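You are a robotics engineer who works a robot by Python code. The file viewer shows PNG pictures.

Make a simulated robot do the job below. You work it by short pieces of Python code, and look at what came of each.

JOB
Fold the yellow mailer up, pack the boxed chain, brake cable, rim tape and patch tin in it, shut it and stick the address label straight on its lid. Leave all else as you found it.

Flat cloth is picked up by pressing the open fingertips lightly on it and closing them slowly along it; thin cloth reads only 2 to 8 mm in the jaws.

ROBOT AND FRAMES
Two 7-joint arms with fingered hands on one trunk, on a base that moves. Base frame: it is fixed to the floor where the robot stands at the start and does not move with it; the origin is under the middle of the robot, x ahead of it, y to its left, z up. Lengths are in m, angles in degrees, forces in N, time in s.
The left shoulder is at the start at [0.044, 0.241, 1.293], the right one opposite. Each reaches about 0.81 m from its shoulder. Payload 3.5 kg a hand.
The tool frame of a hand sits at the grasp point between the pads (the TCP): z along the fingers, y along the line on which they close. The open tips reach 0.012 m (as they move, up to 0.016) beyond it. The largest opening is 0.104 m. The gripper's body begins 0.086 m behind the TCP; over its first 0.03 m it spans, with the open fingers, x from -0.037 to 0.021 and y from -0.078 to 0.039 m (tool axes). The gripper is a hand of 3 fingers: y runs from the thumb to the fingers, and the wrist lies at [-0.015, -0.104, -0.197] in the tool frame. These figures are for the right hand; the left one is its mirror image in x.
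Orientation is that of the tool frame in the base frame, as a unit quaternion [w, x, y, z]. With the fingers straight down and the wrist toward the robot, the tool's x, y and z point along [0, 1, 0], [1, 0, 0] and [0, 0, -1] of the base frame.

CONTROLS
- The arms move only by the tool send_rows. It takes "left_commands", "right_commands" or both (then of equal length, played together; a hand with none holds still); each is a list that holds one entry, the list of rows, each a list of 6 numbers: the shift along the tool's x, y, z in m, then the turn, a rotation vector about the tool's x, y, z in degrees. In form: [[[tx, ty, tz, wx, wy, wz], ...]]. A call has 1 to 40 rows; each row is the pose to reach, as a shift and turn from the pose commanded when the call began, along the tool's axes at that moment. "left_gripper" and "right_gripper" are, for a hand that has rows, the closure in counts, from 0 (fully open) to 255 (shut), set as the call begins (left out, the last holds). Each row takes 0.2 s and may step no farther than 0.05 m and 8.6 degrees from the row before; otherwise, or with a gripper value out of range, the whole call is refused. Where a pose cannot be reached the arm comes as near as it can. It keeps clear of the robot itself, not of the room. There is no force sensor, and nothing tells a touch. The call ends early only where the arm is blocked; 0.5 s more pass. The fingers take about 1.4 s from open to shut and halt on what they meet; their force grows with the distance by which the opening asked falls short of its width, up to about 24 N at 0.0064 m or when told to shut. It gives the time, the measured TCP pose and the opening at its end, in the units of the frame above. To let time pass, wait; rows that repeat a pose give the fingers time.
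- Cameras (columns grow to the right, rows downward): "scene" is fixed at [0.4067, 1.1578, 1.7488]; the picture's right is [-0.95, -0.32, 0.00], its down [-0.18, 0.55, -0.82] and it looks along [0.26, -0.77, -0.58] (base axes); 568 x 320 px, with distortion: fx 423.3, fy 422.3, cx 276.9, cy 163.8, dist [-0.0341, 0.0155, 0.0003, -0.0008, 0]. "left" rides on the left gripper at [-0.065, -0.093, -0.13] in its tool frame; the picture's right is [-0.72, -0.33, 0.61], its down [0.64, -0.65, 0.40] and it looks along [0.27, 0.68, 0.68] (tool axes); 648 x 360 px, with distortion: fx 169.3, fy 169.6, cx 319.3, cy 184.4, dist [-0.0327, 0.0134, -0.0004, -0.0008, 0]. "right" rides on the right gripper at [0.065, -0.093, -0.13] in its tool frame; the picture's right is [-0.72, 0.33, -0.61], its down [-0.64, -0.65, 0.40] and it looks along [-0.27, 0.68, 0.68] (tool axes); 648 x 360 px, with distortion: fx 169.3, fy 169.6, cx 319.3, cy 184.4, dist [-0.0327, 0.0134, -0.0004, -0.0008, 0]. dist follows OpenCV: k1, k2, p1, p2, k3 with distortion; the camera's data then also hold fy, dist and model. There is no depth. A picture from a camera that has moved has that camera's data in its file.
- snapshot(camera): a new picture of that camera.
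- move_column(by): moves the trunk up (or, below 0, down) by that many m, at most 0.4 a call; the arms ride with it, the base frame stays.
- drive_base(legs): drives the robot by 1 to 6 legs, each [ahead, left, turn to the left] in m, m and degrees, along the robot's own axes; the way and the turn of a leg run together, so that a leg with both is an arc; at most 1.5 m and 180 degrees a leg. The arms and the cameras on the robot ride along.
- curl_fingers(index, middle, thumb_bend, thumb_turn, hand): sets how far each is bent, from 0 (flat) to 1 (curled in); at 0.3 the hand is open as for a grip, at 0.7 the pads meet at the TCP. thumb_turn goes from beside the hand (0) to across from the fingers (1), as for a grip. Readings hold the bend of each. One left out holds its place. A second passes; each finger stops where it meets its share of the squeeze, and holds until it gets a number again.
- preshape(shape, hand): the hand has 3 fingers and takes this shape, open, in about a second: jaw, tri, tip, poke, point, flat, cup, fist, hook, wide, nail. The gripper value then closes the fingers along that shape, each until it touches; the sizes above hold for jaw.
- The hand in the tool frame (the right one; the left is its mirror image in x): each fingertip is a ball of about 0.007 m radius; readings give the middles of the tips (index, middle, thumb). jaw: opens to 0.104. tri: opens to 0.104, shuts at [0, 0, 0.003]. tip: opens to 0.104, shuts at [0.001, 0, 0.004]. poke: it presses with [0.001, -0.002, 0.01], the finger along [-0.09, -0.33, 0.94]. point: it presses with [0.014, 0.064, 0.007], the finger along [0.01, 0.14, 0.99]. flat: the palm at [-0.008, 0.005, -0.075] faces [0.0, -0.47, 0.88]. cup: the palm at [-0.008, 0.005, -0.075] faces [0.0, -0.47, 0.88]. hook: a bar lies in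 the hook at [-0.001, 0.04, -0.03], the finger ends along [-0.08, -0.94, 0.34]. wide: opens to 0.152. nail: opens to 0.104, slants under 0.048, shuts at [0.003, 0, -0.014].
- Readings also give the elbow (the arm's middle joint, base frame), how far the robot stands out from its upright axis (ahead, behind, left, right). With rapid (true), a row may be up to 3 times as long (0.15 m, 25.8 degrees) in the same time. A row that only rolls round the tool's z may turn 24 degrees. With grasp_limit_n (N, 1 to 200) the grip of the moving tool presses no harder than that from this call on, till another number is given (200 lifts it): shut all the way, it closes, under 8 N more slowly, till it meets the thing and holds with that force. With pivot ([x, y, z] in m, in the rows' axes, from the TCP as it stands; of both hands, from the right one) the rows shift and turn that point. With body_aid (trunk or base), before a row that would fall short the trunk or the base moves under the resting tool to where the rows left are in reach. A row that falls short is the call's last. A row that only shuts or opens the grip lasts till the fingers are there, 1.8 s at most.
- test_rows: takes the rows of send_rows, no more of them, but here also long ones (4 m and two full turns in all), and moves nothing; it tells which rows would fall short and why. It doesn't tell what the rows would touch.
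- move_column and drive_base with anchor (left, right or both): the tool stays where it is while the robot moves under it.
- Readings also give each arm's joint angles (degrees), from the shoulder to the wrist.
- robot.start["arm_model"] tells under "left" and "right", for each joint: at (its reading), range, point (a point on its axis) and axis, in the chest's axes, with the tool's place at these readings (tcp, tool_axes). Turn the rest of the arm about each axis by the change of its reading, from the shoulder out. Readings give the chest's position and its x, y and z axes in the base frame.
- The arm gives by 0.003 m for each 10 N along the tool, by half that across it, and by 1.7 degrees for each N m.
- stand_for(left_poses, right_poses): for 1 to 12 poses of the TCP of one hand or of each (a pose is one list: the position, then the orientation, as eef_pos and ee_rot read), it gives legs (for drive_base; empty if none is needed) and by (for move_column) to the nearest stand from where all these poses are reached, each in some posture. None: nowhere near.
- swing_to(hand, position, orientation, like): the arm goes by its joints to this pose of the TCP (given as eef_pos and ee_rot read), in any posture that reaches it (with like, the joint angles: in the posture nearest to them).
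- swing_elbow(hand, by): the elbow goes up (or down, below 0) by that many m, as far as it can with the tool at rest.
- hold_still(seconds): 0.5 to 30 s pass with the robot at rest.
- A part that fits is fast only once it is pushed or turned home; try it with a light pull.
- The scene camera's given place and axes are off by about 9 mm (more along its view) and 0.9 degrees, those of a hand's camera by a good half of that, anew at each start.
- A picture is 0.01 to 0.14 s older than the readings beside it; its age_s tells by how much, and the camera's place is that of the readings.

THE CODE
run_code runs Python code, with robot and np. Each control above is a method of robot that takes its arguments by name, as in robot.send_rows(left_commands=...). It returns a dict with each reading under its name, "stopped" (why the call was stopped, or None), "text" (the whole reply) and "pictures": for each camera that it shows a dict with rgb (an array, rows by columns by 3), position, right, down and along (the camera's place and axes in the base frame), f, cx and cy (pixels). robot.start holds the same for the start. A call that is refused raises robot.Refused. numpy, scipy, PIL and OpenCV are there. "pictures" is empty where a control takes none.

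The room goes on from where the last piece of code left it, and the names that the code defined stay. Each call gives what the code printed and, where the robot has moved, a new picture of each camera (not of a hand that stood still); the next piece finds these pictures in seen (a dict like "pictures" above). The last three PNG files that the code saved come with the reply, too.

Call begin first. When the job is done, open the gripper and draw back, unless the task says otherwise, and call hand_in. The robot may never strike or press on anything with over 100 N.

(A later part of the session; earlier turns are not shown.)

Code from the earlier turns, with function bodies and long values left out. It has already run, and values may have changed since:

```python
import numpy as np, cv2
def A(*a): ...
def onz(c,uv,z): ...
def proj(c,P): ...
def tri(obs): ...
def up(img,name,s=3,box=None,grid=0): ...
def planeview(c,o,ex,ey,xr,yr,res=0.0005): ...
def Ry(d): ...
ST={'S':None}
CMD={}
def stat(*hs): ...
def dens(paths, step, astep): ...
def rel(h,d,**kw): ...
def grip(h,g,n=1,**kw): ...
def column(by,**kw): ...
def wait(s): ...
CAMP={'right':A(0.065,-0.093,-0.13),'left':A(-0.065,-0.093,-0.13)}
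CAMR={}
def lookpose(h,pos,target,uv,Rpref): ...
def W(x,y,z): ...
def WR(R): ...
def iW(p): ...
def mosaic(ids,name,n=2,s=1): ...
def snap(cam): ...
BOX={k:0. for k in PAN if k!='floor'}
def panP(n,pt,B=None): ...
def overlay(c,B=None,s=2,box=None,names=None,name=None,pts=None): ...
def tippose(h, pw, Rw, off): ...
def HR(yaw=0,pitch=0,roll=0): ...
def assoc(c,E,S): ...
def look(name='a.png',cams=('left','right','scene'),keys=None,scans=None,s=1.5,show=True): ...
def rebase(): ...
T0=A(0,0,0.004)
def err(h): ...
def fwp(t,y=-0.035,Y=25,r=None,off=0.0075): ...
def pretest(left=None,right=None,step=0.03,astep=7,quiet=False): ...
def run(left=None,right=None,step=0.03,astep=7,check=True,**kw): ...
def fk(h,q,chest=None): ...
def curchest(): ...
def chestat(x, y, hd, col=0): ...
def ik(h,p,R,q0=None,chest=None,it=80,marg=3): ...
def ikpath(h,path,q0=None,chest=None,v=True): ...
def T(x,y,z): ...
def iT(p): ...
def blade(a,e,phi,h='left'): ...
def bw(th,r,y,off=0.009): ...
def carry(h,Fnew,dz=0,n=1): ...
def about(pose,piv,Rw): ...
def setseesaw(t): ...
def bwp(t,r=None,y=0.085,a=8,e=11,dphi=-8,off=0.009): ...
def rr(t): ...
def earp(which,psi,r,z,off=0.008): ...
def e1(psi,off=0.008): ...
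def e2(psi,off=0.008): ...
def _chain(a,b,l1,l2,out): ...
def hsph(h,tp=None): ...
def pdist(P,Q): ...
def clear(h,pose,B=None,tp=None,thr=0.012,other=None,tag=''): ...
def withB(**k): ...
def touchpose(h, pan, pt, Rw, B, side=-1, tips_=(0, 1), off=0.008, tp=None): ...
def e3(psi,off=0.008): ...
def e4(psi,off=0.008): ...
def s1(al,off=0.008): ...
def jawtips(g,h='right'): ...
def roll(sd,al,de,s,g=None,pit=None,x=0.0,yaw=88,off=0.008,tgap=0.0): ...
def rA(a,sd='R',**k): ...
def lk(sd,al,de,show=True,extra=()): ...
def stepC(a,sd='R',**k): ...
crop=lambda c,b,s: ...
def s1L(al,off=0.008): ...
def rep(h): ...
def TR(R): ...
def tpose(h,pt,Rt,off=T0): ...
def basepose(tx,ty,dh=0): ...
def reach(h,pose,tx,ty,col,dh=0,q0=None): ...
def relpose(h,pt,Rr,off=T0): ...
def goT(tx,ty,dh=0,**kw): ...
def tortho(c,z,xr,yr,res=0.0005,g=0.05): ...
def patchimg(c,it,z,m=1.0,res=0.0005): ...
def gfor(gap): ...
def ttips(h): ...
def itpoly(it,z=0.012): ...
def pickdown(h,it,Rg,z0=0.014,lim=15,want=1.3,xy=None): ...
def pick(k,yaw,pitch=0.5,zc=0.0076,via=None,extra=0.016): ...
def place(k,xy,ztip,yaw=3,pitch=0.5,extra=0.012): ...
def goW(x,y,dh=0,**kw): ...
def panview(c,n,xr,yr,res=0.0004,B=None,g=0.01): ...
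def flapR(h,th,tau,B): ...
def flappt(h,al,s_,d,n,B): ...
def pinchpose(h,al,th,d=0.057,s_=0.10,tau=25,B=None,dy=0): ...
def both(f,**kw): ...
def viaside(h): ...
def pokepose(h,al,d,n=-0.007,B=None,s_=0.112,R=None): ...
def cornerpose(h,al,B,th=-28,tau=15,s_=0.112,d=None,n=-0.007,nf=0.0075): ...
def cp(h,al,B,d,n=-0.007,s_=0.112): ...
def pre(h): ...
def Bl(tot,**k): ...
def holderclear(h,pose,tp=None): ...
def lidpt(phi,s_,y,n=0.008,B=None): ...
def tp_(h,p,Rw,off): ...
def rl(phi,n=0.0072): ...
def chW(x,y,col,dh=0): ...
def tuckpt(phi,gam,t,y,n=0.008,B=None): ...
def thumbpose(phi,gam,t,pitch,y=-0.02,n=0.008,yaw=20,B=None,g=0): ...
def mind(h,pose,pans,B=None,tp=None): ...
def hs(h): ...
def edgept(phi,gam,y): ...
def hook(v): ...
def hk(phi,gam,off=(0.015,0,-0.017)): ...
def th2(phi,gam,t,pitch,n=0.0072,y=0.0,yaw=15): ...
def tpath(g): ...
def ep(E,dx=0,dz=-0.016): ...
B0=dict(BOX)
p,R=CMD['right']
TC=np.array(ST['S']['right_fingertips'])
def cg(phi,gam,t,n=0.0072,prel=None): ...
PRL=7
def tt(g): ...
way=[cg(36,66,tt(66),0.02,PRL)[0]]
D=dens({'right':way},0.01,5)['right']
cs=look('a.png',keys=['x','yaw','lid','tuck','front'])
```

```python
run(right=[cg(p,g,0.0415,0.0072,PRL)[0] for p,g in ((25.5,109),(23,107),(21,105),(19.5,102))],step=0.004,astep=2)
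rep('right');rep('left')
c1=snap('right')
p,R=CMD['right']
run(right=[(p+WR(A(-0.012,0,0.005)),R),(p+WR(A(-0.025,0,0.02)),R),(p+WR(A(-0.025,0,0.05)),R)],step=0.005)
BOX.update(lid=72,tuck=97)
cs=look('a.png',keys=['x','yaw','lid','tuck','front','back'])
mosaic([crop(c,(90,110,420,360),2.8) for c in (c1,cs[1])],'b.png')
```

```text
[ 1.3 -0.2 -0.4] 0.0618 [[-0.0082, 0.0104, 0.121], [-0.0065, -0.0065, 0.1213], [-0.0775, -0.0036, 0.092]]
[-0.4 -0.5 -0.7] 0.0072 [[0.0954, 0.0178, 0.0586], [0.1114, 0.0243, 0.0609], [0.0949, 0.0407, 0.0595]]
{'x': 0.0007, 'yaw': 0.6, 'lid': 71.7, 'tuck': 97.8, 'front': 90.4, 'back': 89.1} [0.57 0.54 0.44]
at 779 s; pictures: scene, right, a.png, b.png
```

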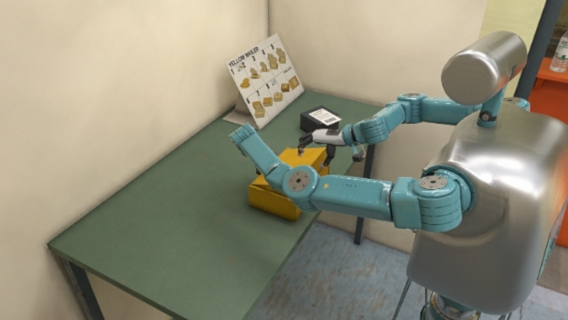

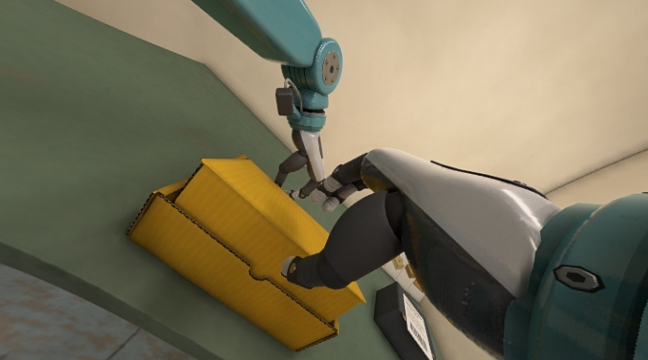

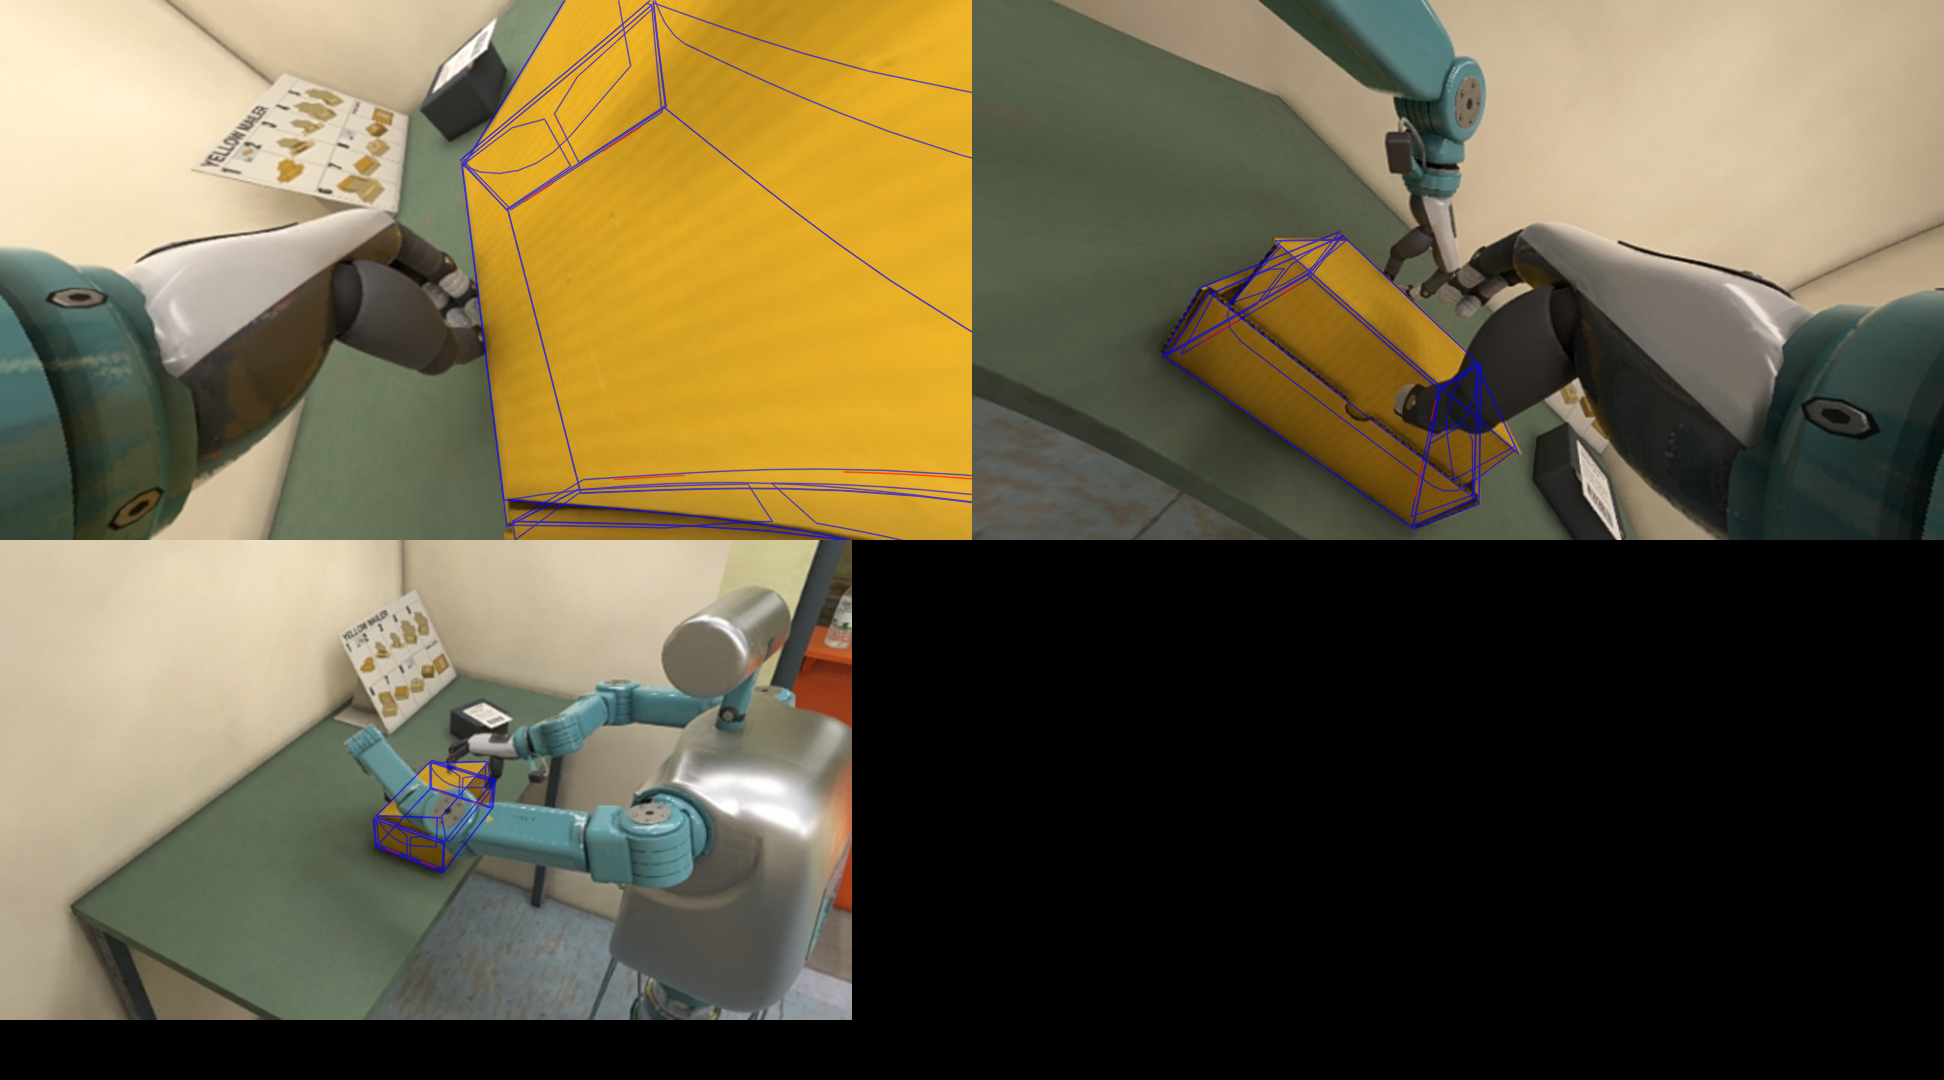

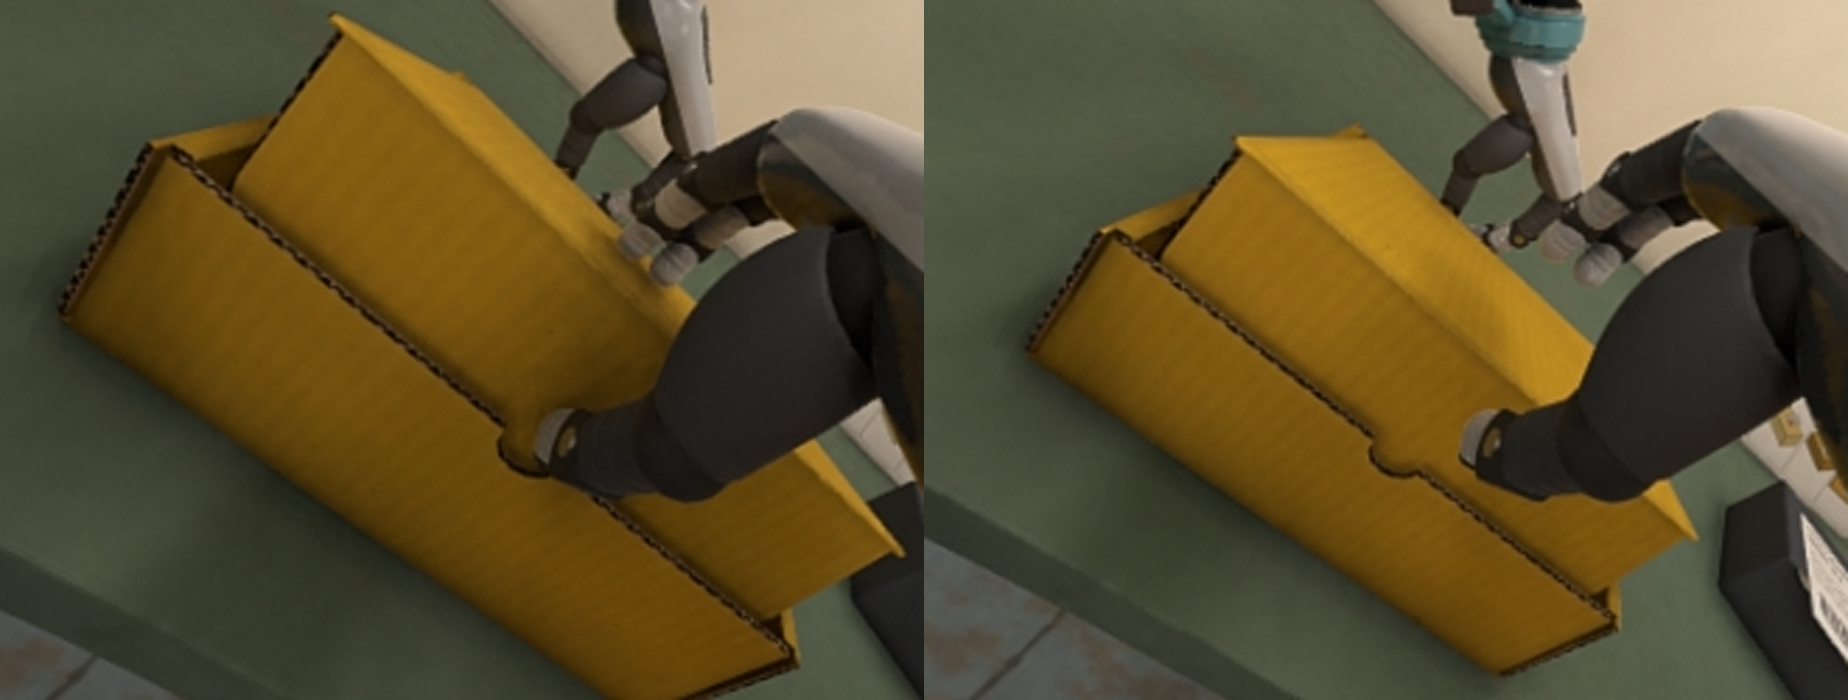

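```python
B0=dict(BOX)
rel('right',(0,0,0.02));grip('right',235,n=4)
TJs=np.array(ST['S']['right_fingertips']);Tm=TJs.mean(0)
def pl(phi,n=0.0072,s_=0.13): return tp_('right',lidpt(phi,s_,-0.003,n,B0),HR(10,-max(phi,0)),Tm)
clear('right',pl(19,0.0075),tp=TJs,other=CMD['left'])
run(right=[pl(19,0.022)],step=0.015)
for ph in ((19,15,11),(8,5),(3,1.5),(0,),(-1,)):
    run(right=[pl(p) for p in ph],step=0.005,astep=3);print(ph,end=' ');rep('right')
c1=snap('right')
run(right=[pl(0,0.012),pl(0,0.04)],step=0.006)
wait(1.0)
BOX.update(lid=90,tuck=90)
cs=look('a.png',keys=['x','yaw','lid','front','back'])
mosaic([crop(c,(90,110,420,360),2.8) for c in (c1,cs[1])],'b.png')
```

```text
indT-lid -3, midT-lid -1, thT-lid -1, ind2-lid 6, thT-tuck 7, mid2-lid 8, th2-lid 10
(19, 15, 11) [-0.2  0.3 -0.6] 0.0073 [[-0.0385, 0.0037, 0.1085], [-0.0334, -0.0132, 0.1087], [-0.0583, -0.0053, 0.1145]]
(8, 5) [-0.2  0.6 -1.6] 0.0073 [[-0.0398, 0.0044, 0.095], [-0.0358, -0.0129, 0.0952], [-0.0612, -0.0051, 0.0985]]
(3, 1.5) [-0.5  0.7 -0.9] 0.0074 [[-0.0409, 0.0046, 0.0883], [-0.0369, -0.0127, 0.0884], [-0.0625, -0.0049, 0.0904]]
(0,) [ 0.5 -0.  -0.4] 0.008 [[-0.039, 0.0035, 0.0851], [-0.0362, -0.0135, 0.0858], [-0.0617, -0.0057, 0.0871]]
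(-1,) [0.8 1.  2.6] 0.0065 [[-0.0405, 0.0047, 0.0855], [-0.036, -0.0124, 0.0866], [-0.0615, -0.0046, 0.0877]]
{'x': 0.0002, 'yaw': 0.6, 'lid': 91.9, 'front': 89.1, 'back': 88.9} [0.27 0.55 0.43]
at 792 s; pictures: scene, right, a.png, b.png
```

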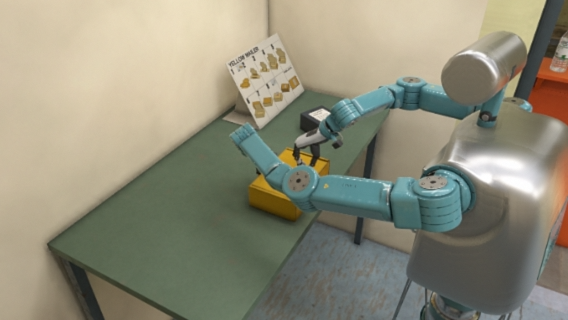

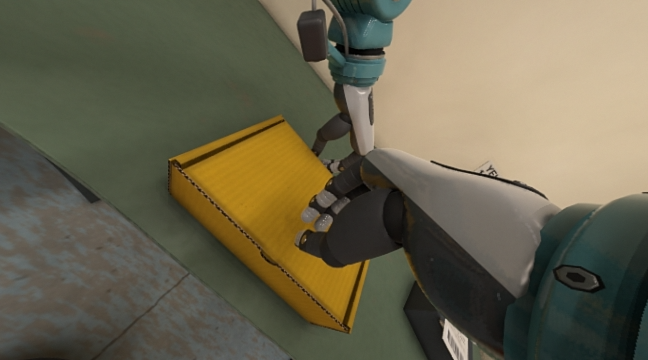

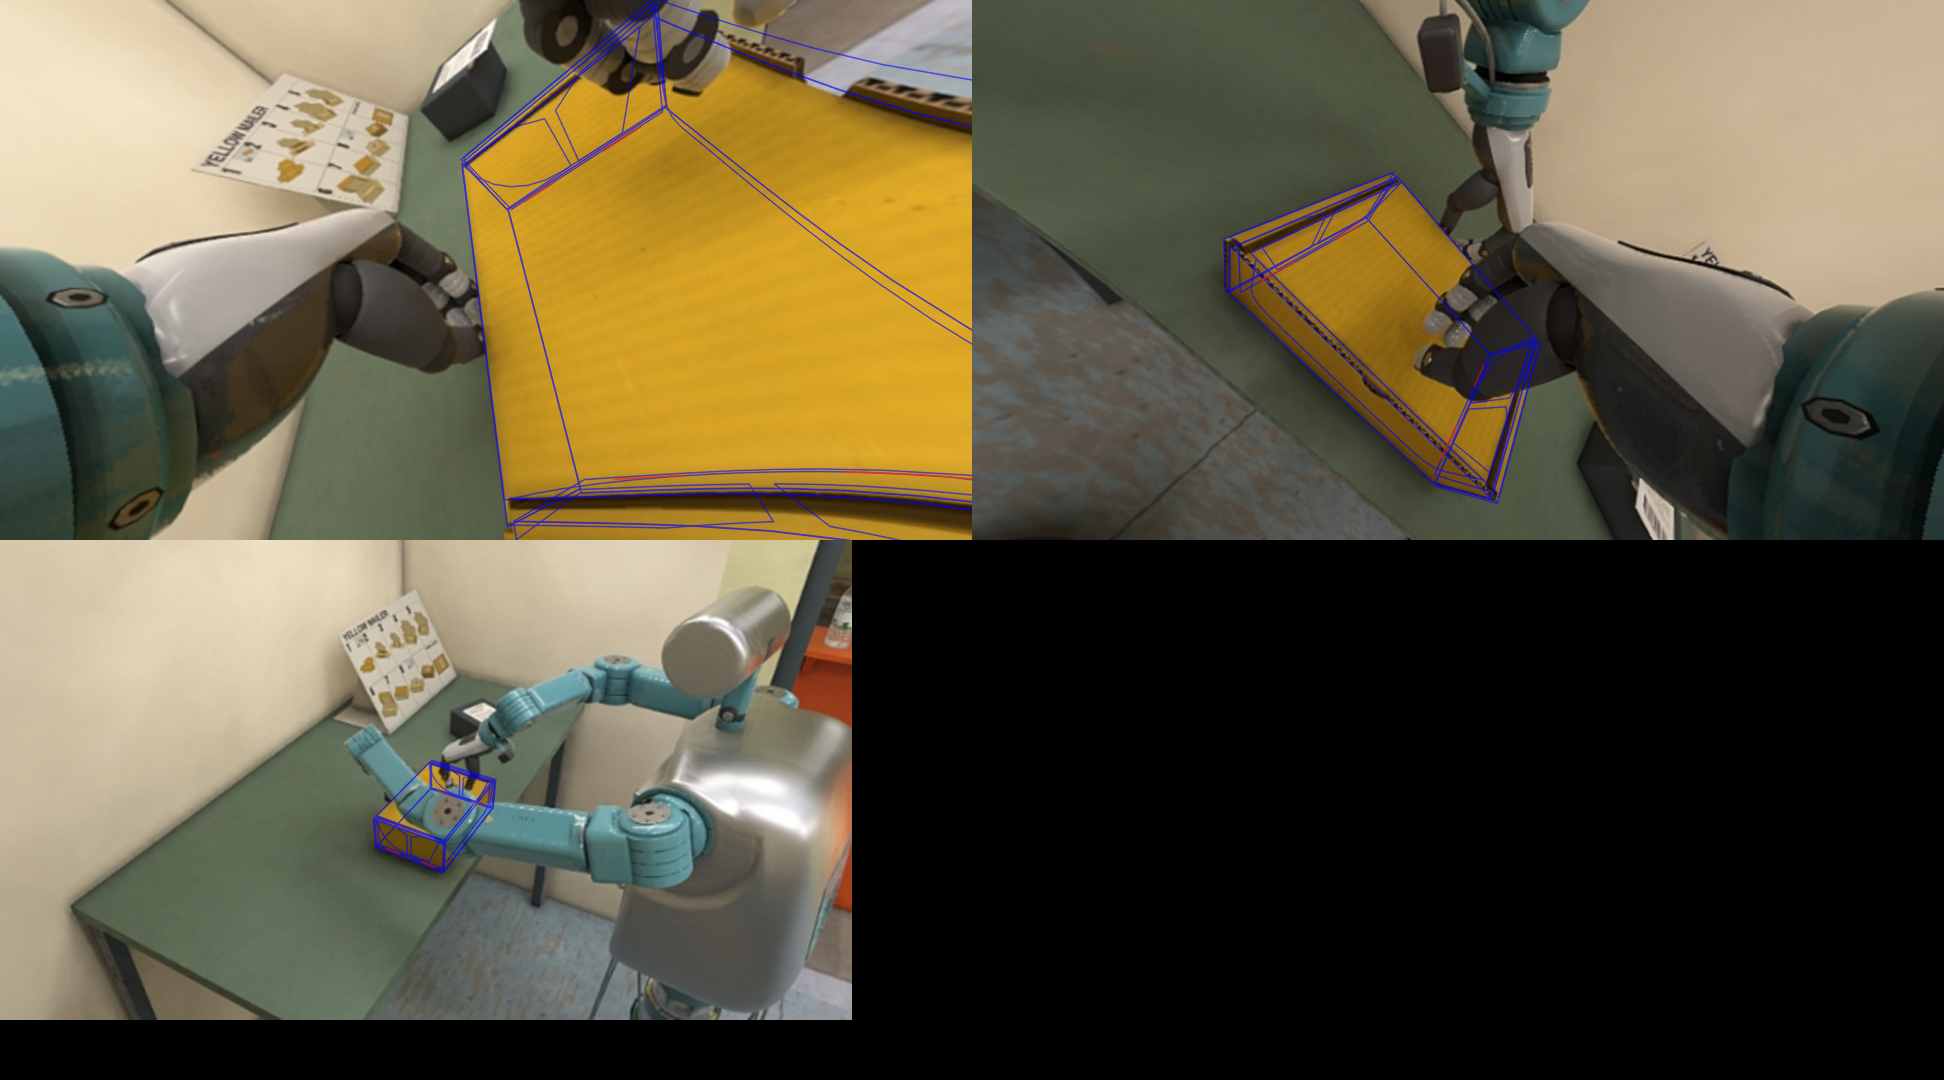

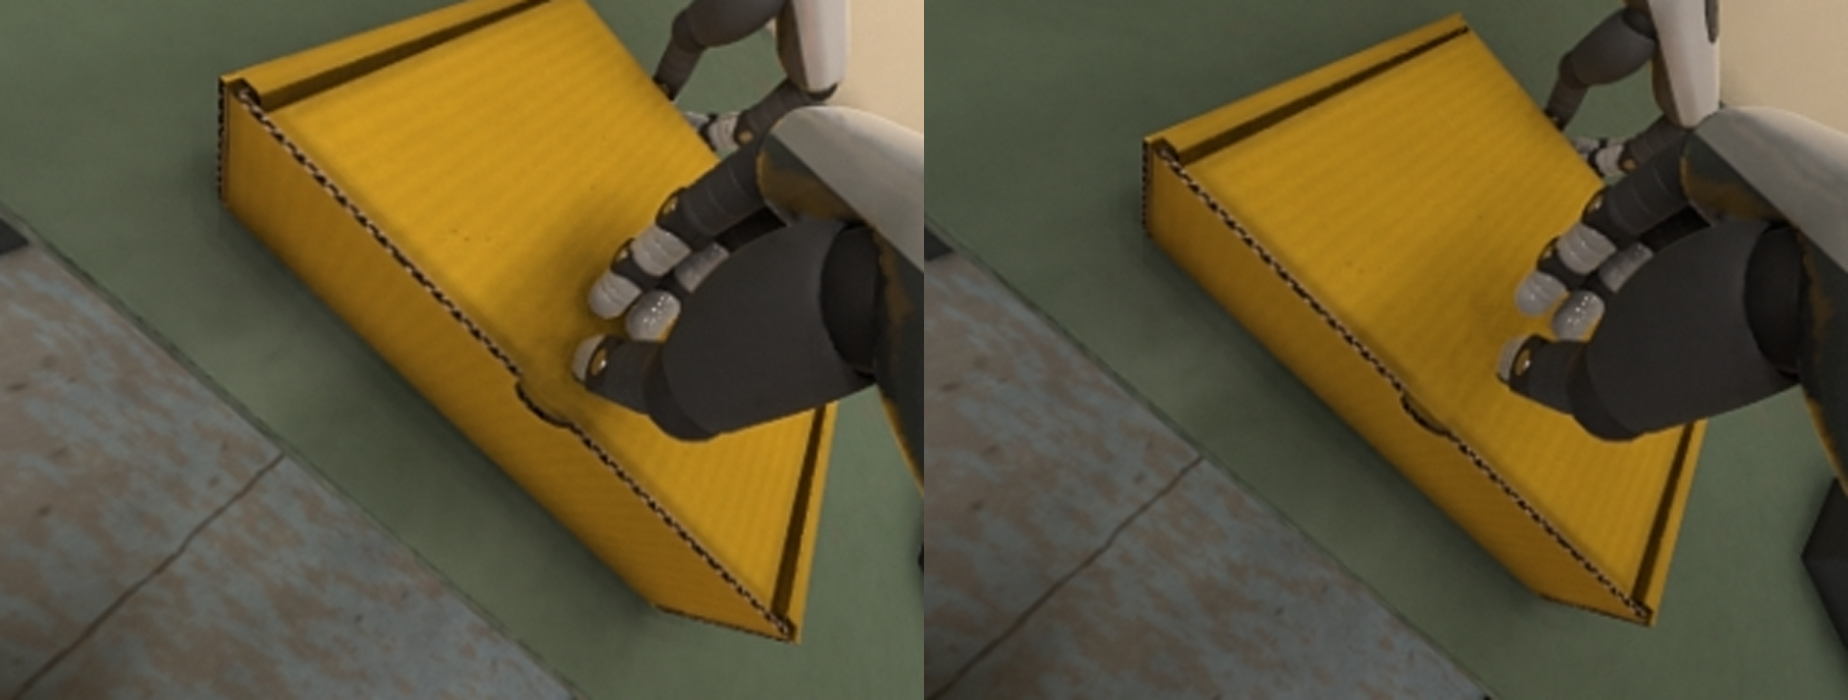

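```python
p,R=CMD['left']
run(left=[(p+WR(A(0.008,0,0)),R),(p+WR(A(0.008,0.02,0.07)),R),tippose('left',(0.0,0.20,0.17),HR(-35,5),T0)],right=[None,None,tippose('right',(-0.06,-0.18,0.17),HR(25,10),T0)],step=0.02)
column(0.05,anchor='both')
goT(-0.42,-0.06)
cs=look('a.png',keys=['x','y','yaw','lid','front','back'])
stat()
```

```text
chest [0.1847, 0.2204, 1.2337] [0.9149, -0.3894, -0.1065] [-0.329, 0.425]
base [0.1665, 0.1171, -10.4]
base TF [-0.421 -0.063] 0.2
{'x': 0.0009, 'y': -0.0004, 'yaw': 0.8, 'lid': 91.0, 'front': 89.0, 'back': 90.6} [0.7  0.56 0.41]
left p [0.7479 0.3002 1.0233] err mm [0. 0. 0.] ang 0.0 gap 0.0076 jaw j [63.5, 62.6, -52.5, 107.6, 66.6, -61.1, 17.2] elb [0.4529, 0.572, 1.1598]
right p [ 0.6941 -0.0806  1.023 ] err mm [0. 0. 0.] ang 0.0 gap 0.0074 jaw j [87.3, 43.0, -84.4, 105.0, 59.5, -49.7, 34.3] elb [0.3802, -0.3542, 1.1969]
at 799 s; pictures: scene, right, left, a.png
```

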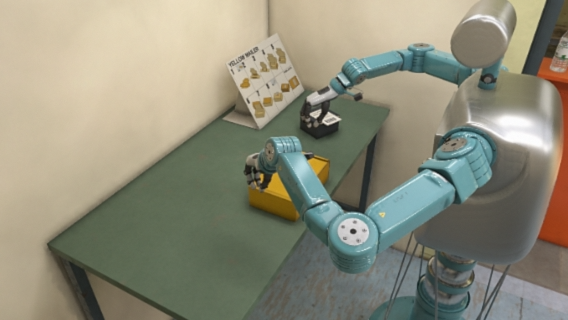

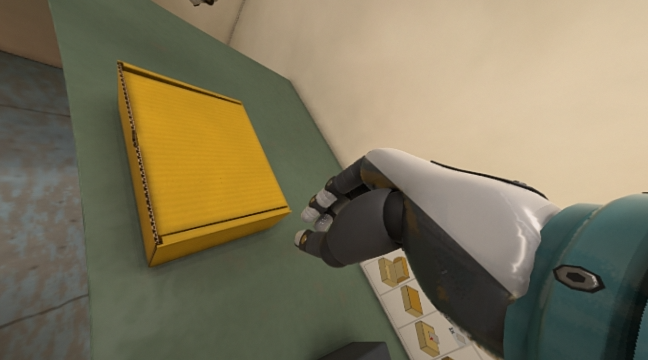

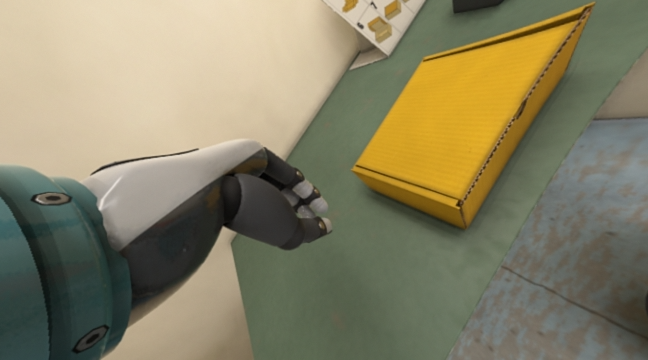

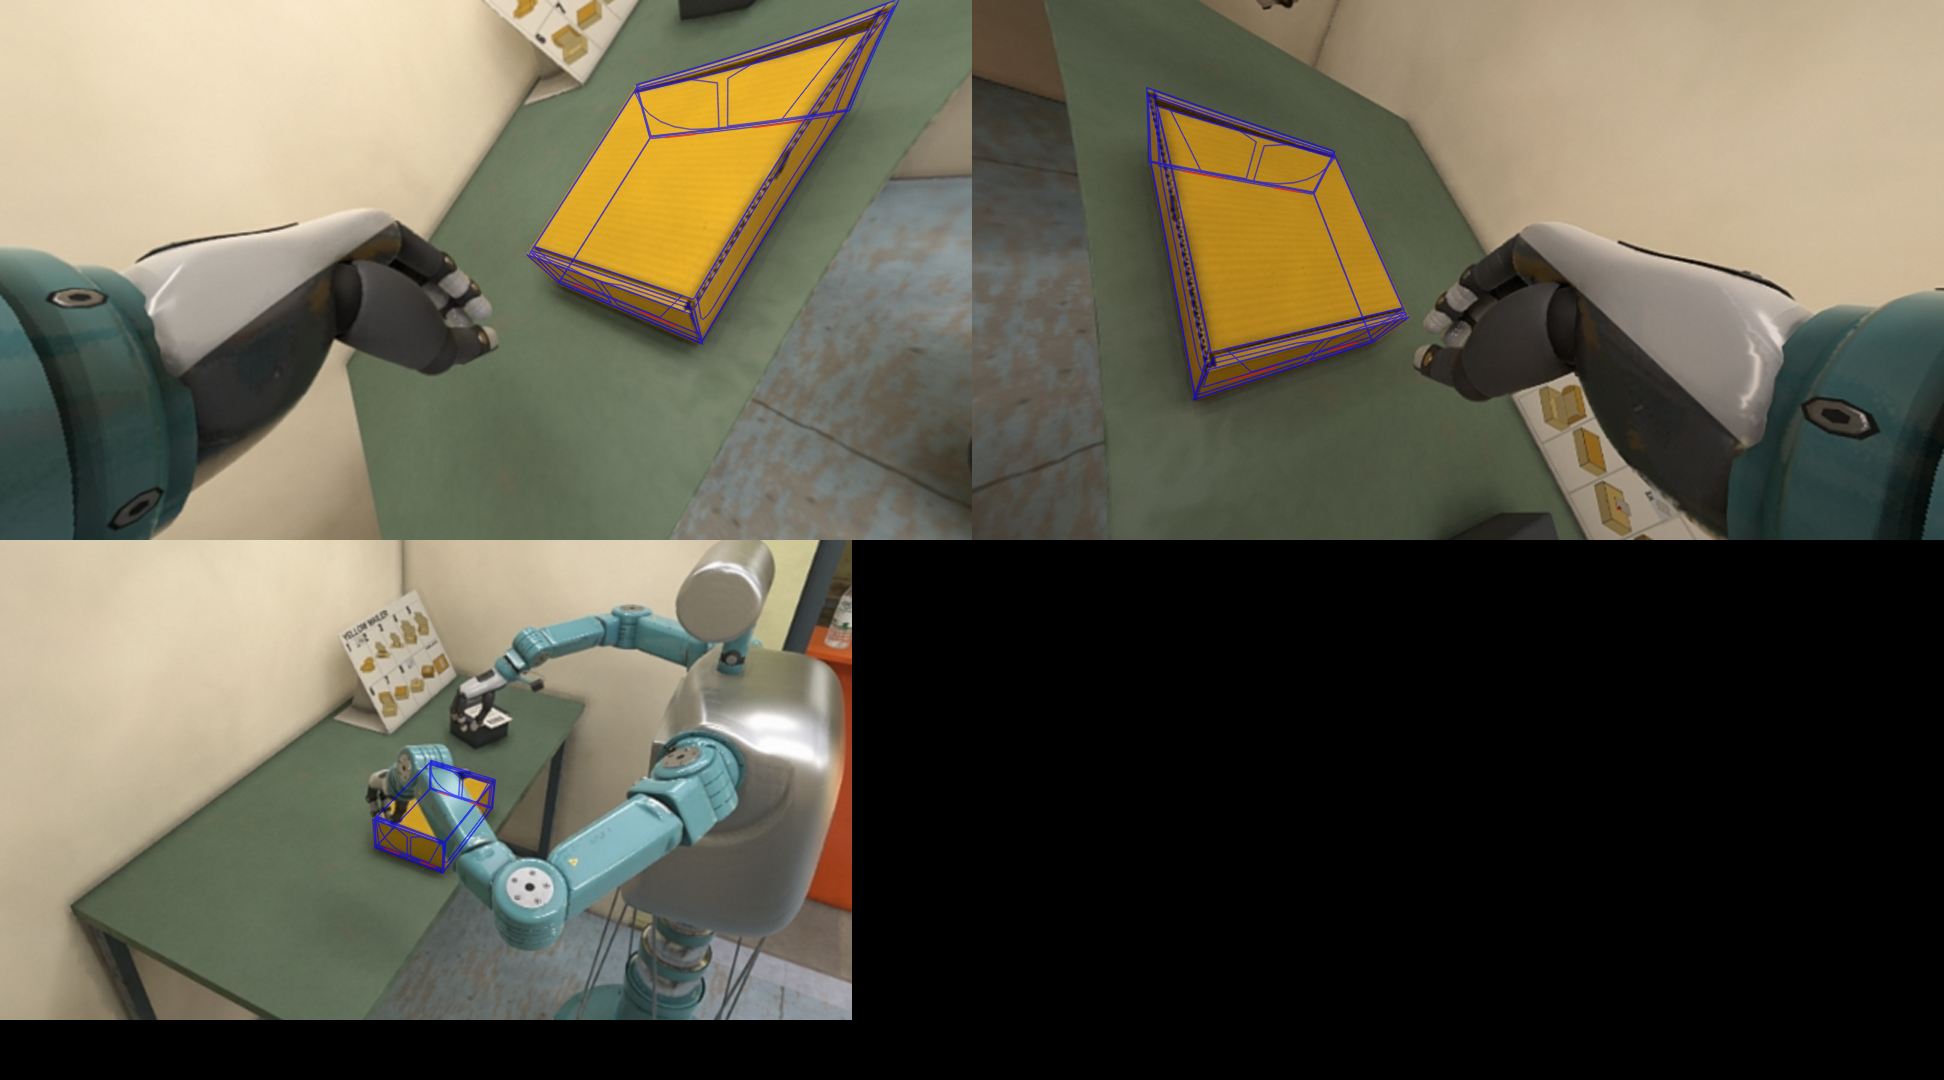

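```python
rebase()
LV=[]
poses=[((0.10,-0.30,0.17),HR(0,5)),((0.16,-0.47,0.135),HR(0,0)),((0.06,-0.48,0.12),HR(5,20))]
for pt,Rr in poses:
    P=tpose('right',pt,Rr);q,e,pts=ik('right',*P);print(holderclear('right',P),q.round(0),'%.3f'%e,iT(pts[3]).round(2))
for pt,Rr in poses:
    run(right=[tpose('right',pt,Rr)],rg=255);LV.append(snap('right'));print(iT(ST['S']['right_elbow']).round(2))
mosaic(LV,'a.png',s=1.5)
```

```text
frame {'o': array([0.7171, 0.091 , 0.8505]), 'a': -10.880694234100739}
('thT', np.float64(0.074)) [ 87.  59. -83. 120.  48. -73.  67.] 0.000 [-0.18 -0.55  0.35]
('indT', np.float64(0.037)) [ 86.  66. -85.  88.  69. -53.  29.] 0.000 [-0.21 -0.57  0.36]
('indT', np.float64(0.028)) [ 71.  93. -88. 119.  26. -24.  64.] 0.000 [-0.35 -0.61  0.38]
[-0.18 -0.54  0.35]
[-0.21 -0.57  0.35]
[-0.35 -0.61  0.38]
at 804 s; pictures: scene, right, a.png
```

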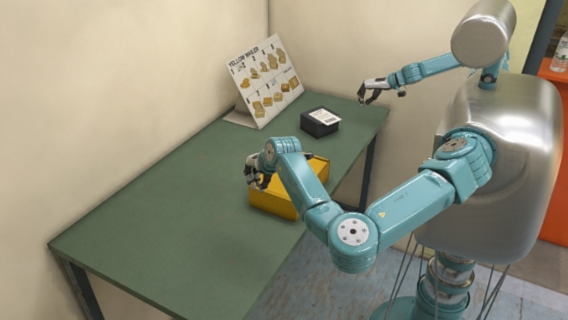

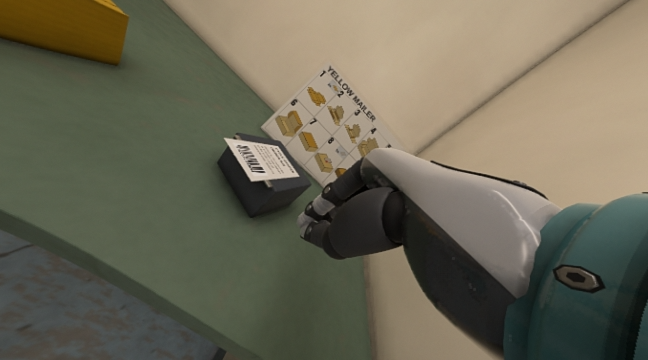

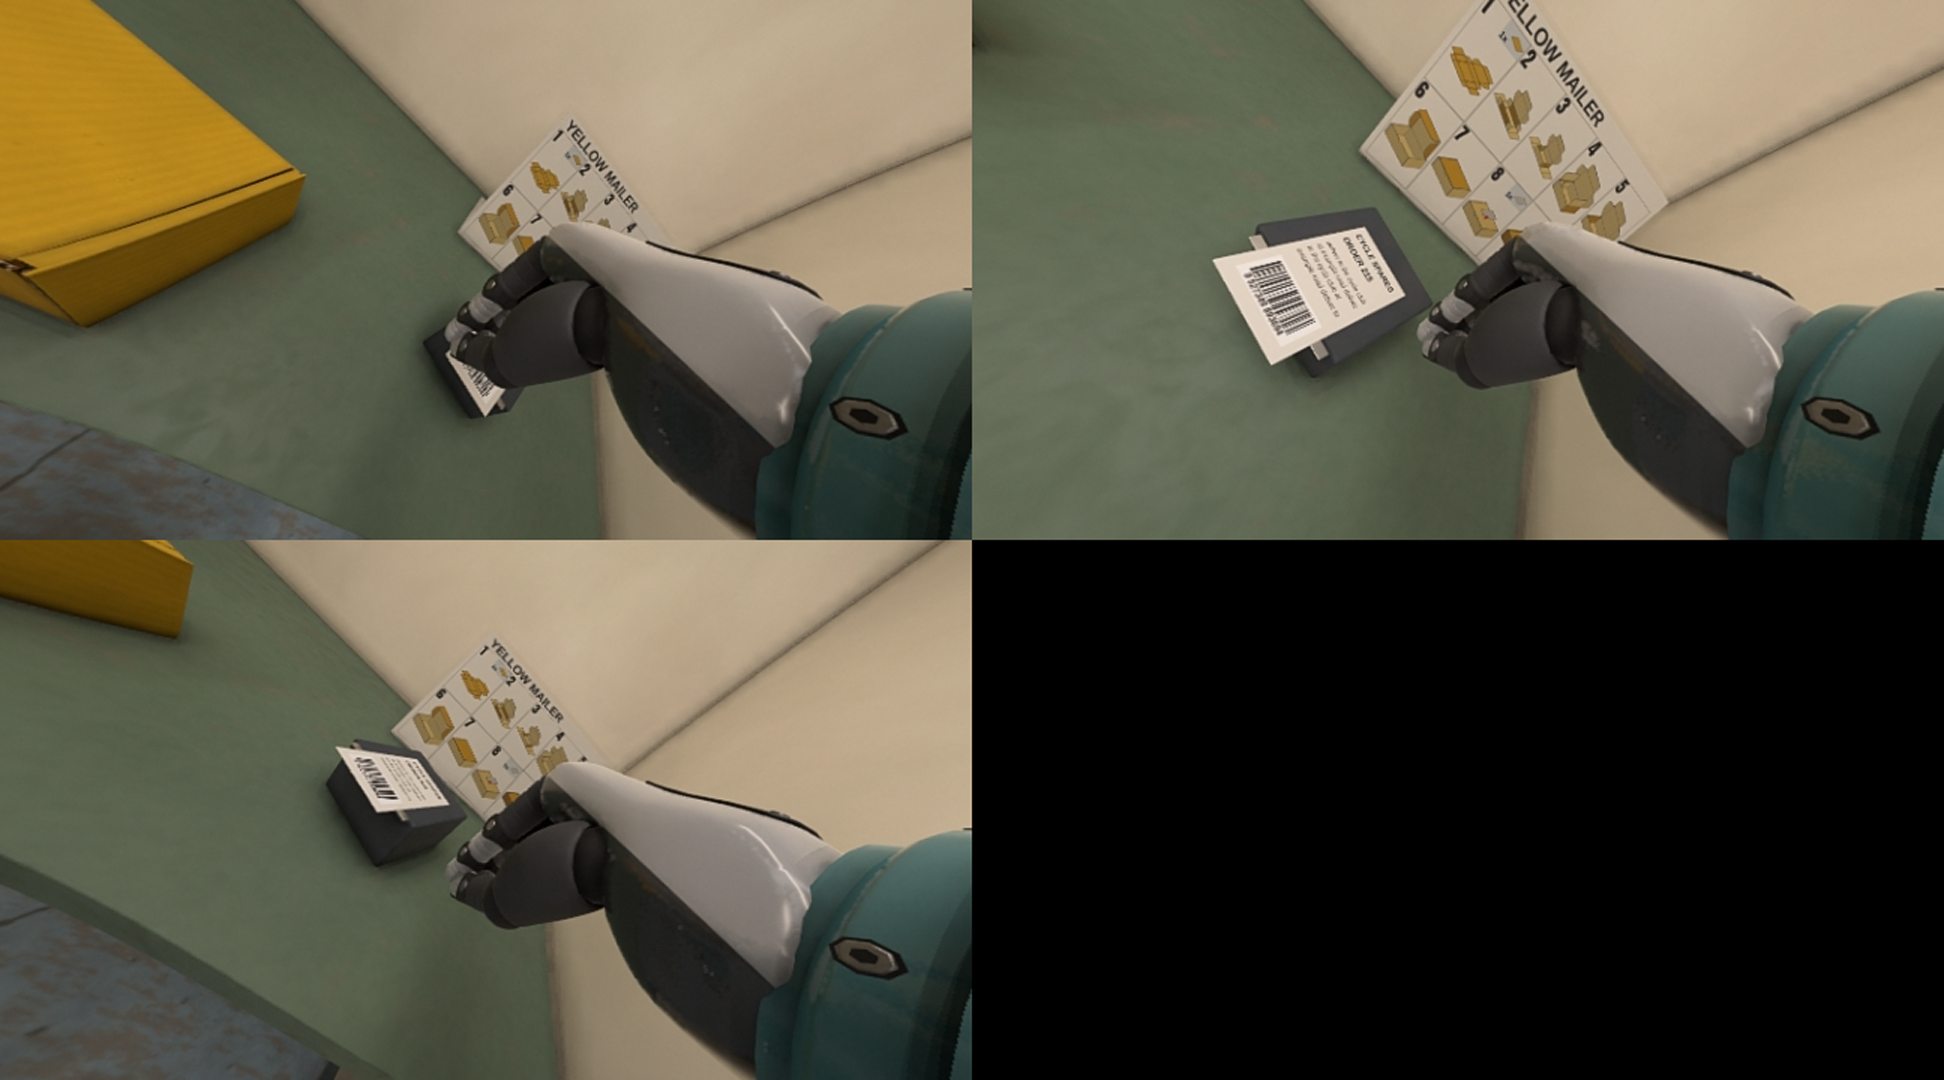

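```python
import inspect
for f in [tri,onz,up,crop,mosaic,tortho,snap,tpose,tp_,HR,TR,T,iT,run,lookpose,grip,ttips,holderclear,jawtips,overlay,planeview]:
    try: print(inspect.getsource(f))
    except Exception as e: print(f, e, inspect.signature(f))
mosaic([crop(c,(100,80,400,300),3) for c in LV],'m.png',2,1)
```

```text
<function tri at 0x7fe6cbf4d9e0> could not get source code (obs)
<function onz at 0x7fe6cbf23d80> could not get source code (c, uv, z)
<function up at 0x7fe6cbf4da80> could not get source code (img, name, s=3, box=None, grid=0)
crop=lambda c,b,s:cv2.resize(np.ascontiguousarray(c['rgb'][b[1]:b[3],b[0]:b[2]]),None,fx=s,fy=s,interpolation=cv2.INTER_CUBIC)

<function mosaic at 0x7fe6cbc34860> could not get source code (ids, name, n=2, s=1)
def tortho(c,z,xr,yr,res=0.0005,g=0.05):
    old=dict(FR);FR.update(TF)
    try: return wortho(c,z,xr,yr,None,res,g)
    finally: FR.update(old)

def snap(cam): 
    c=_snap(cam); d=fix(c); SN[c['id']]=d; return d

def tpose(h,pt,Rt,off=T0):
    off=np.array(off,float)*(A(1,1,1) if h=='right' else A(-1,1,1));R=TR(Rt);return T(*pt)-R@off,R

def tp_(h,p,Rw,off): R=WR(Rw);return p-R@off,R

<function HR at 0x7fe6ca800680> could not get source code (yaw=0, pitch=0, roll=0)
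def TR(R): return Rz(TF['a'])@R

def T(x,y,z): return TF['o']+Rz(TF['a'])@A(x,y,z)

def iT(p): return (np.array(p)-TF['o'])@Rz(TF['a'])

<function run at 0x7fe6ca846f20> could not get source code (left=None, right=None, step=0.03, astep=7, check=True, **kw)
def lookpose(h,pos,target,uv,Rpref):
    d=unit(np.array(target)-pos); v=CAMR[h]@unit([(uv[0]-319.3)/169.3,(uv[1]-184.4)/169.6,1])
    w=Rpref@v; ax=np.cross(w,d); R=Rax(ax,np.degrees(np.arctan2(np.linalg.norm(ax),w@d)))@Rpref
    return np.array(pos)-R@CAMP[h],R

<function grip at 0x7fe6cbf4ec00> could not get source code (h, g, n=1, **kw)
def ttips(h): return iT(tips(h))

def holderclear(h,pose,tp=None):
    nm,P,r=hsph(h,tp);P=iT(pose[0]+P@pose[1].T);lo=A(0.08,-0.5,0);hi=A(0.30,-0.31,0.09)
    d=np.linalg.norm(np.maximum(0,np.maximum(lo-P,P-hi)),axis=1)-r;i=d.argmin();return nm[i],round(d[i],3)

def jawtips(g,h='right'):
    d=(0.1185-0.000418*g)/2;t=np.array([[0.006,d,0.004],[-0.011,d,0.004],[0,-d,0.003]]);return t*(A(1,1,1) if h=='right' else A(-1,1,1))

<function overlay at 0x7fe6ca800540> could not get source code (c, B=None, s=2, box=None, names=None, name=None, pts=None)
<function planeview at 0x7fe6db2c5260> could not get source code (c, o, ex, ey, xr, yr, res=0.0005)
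at 804 s; pictures: m.png
```

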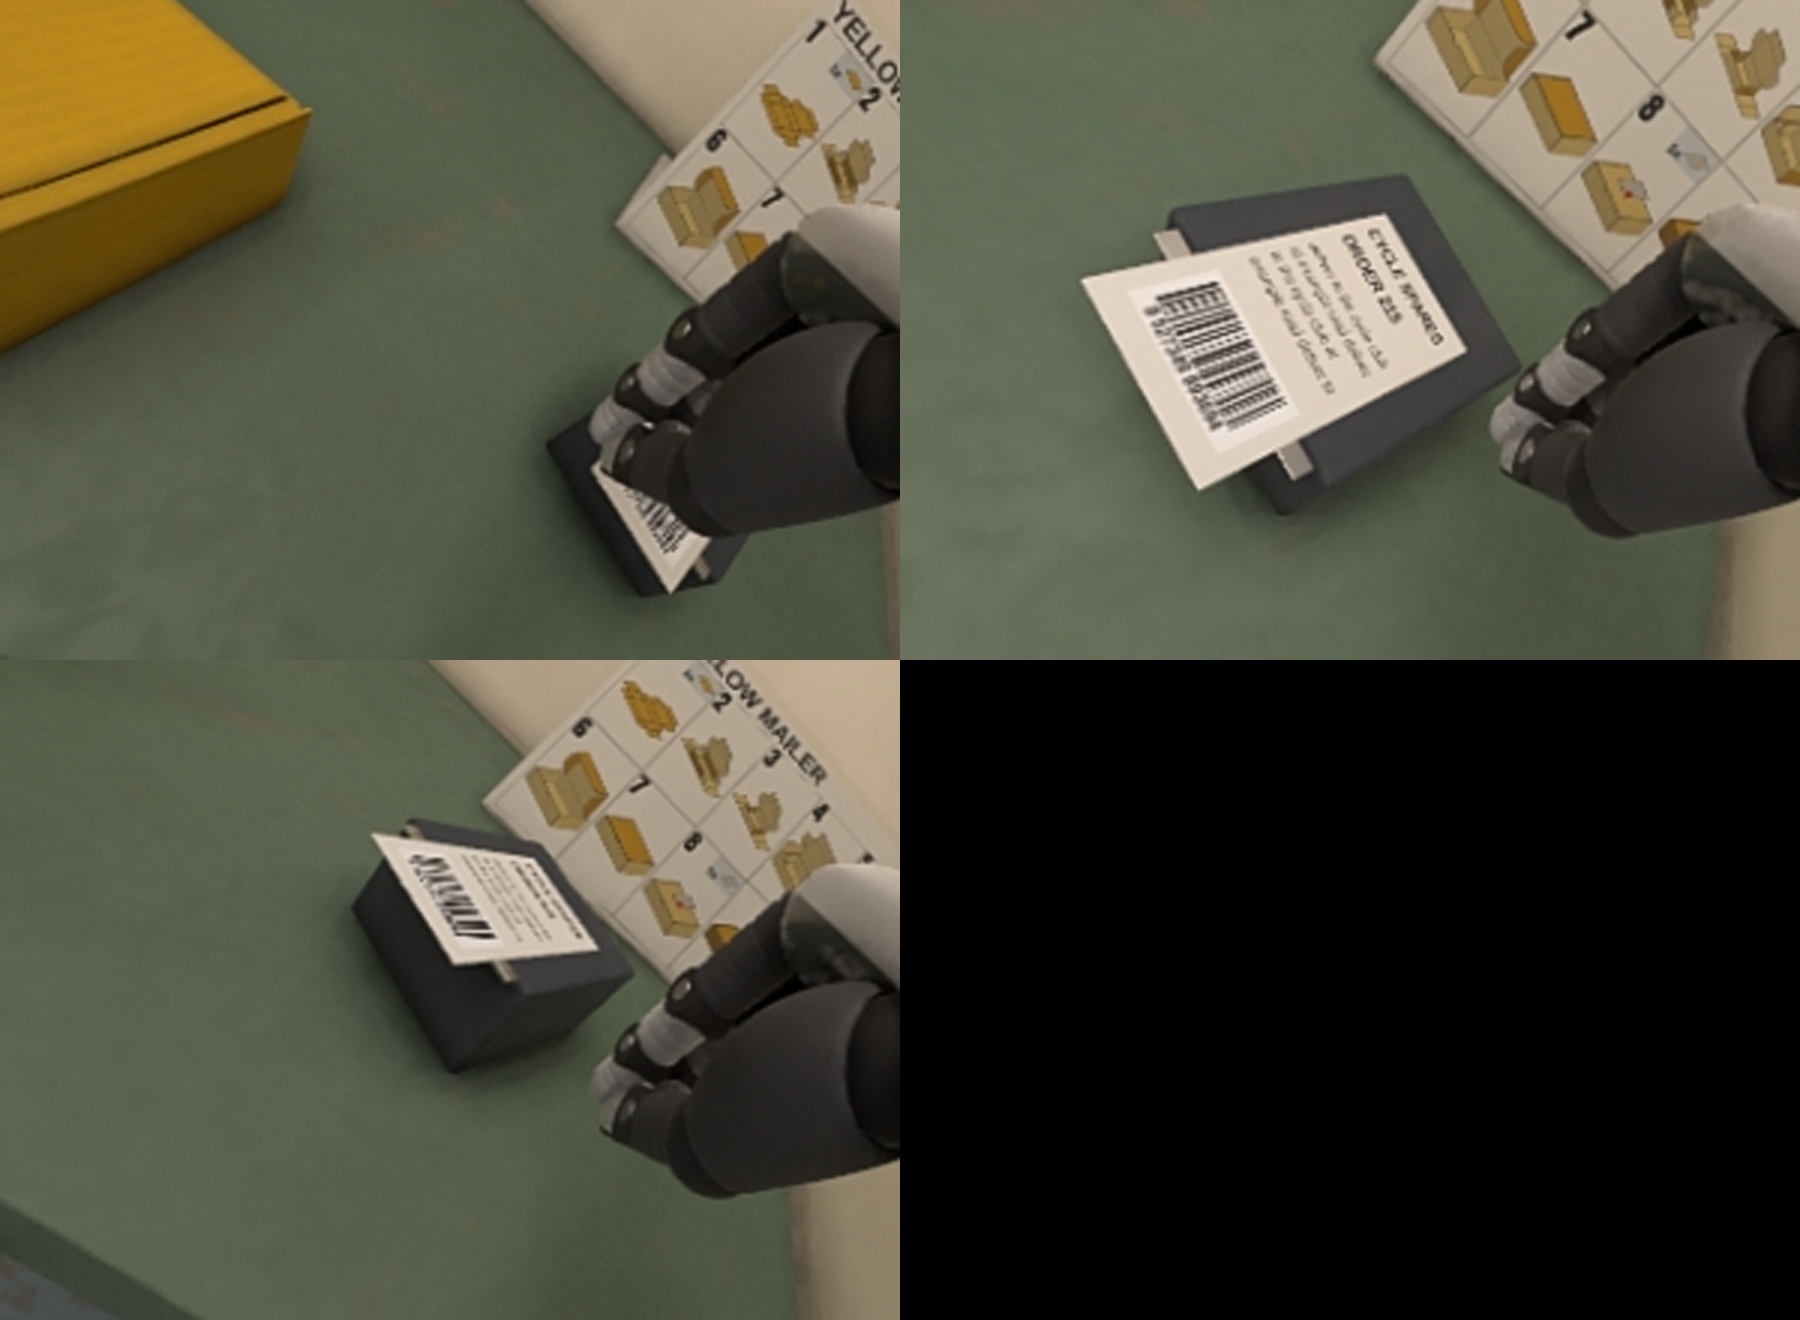

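```python
def px(x,y,ox,oy): return ((x-ox+0.5)/3-0.5+100,(y-oy+0.5)/3-0.5+80)
c1=[(1082,279),(1199,489),(1467,351),(1387,214)]; c2=[(372,833),(454,965),(599,950),(535,857)]
LC=[]
for a,b in zip(c1,c2):
    r=tri([(LV[1],px(*a,900,0)),(LV[2],px(*b,0,660))]); 
    p=r[0] if isinstance(r,tuple) else r
    LC.append(p); print(np.round(iT(p),4), np.round(proj(LV[1],p)-px(*a,900,0),2),np.round(proj(LV[2],p)-px(*b,0,660),2))
LC=np.array(LC)
print([round(np.linalg.norm(LC[i]-LC[(i+1)%4]),4) for i in range(4)])
for nm,a,b in [('barL',(1153,233),(403,828)),('barR',(1296,479),(510,982)),('holder top nearL',(1172,210),(408,820)),('top nearR',(1323,485),(526,992)),('top farR',(1520,364),(633,972)),('bot nearR',(1283,516),(455,1073))]:
    r=tri([(LV[1],px(*a,900,0)),(LV[2],px(*b,0,660))]); p=r[0] if isinstance(r,tuple) else r
    print(nm,np.round(iT(p),4))
for c in LV: print(np.round(iT(c['position']),3))
print(CAMP,CAMR,T0)
s=snap('scene'); up(s['rgb'],'s.png',3)
```

```text
[ 0.1457 -0.3345  0.0754] [0.31 0.17] [-0.15 -0.16]
[ 0.115  -0.4036  0.0741] [0.7 0.3] [-0.43 -0.31]
[ 0.2187 -0.4509  0.0746] [0.43 0.24] [-0.32 -0.18]
[ 0.248  -0.3816  0.0774] [0.03 0.02] [-0.02 -0.01]
[np.float64(0.0756), np.float64(0.114), np.float64(0.0752), np.float64(0.1126)]
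barL [ 0.1738 -0.3329  0.0714]
barR [ 0.1325 -0.4252  0.074 ]
holder top nearL [ 0.1864 -0.3283  0.0694]
top nearR [ 0.1359 -0.4339  0.0734]
top farR [ 0.2358 -0.4786  0.0714]
bot nearR [ 0.1364 -0.437   0.0034]
[ 0.006 -0.238  0.297]
[ 0.079 -0.407  0.268]
[-0.067 -0.428  0.219]
{'right': array([ 0.065, -0.093, -0.13 ]), 'left': array([-0.065, -0.093, -0.13 ])} {'left': array([[-0.7195,  0.6405,  0.2685],
       [-0.327 , -0.6535,  0.6827],
       [ 0.6127,  0.4034,  0.6796]]), 'right': array([[-0.7193, -0.641 , -0.2679],
       [ 0.3274, -0.6528,  0.6831],
       [-0.6127,  0.4036,  0.6795]])} [0.    0.    0.004]
at 804 s; pictures: s.png
```

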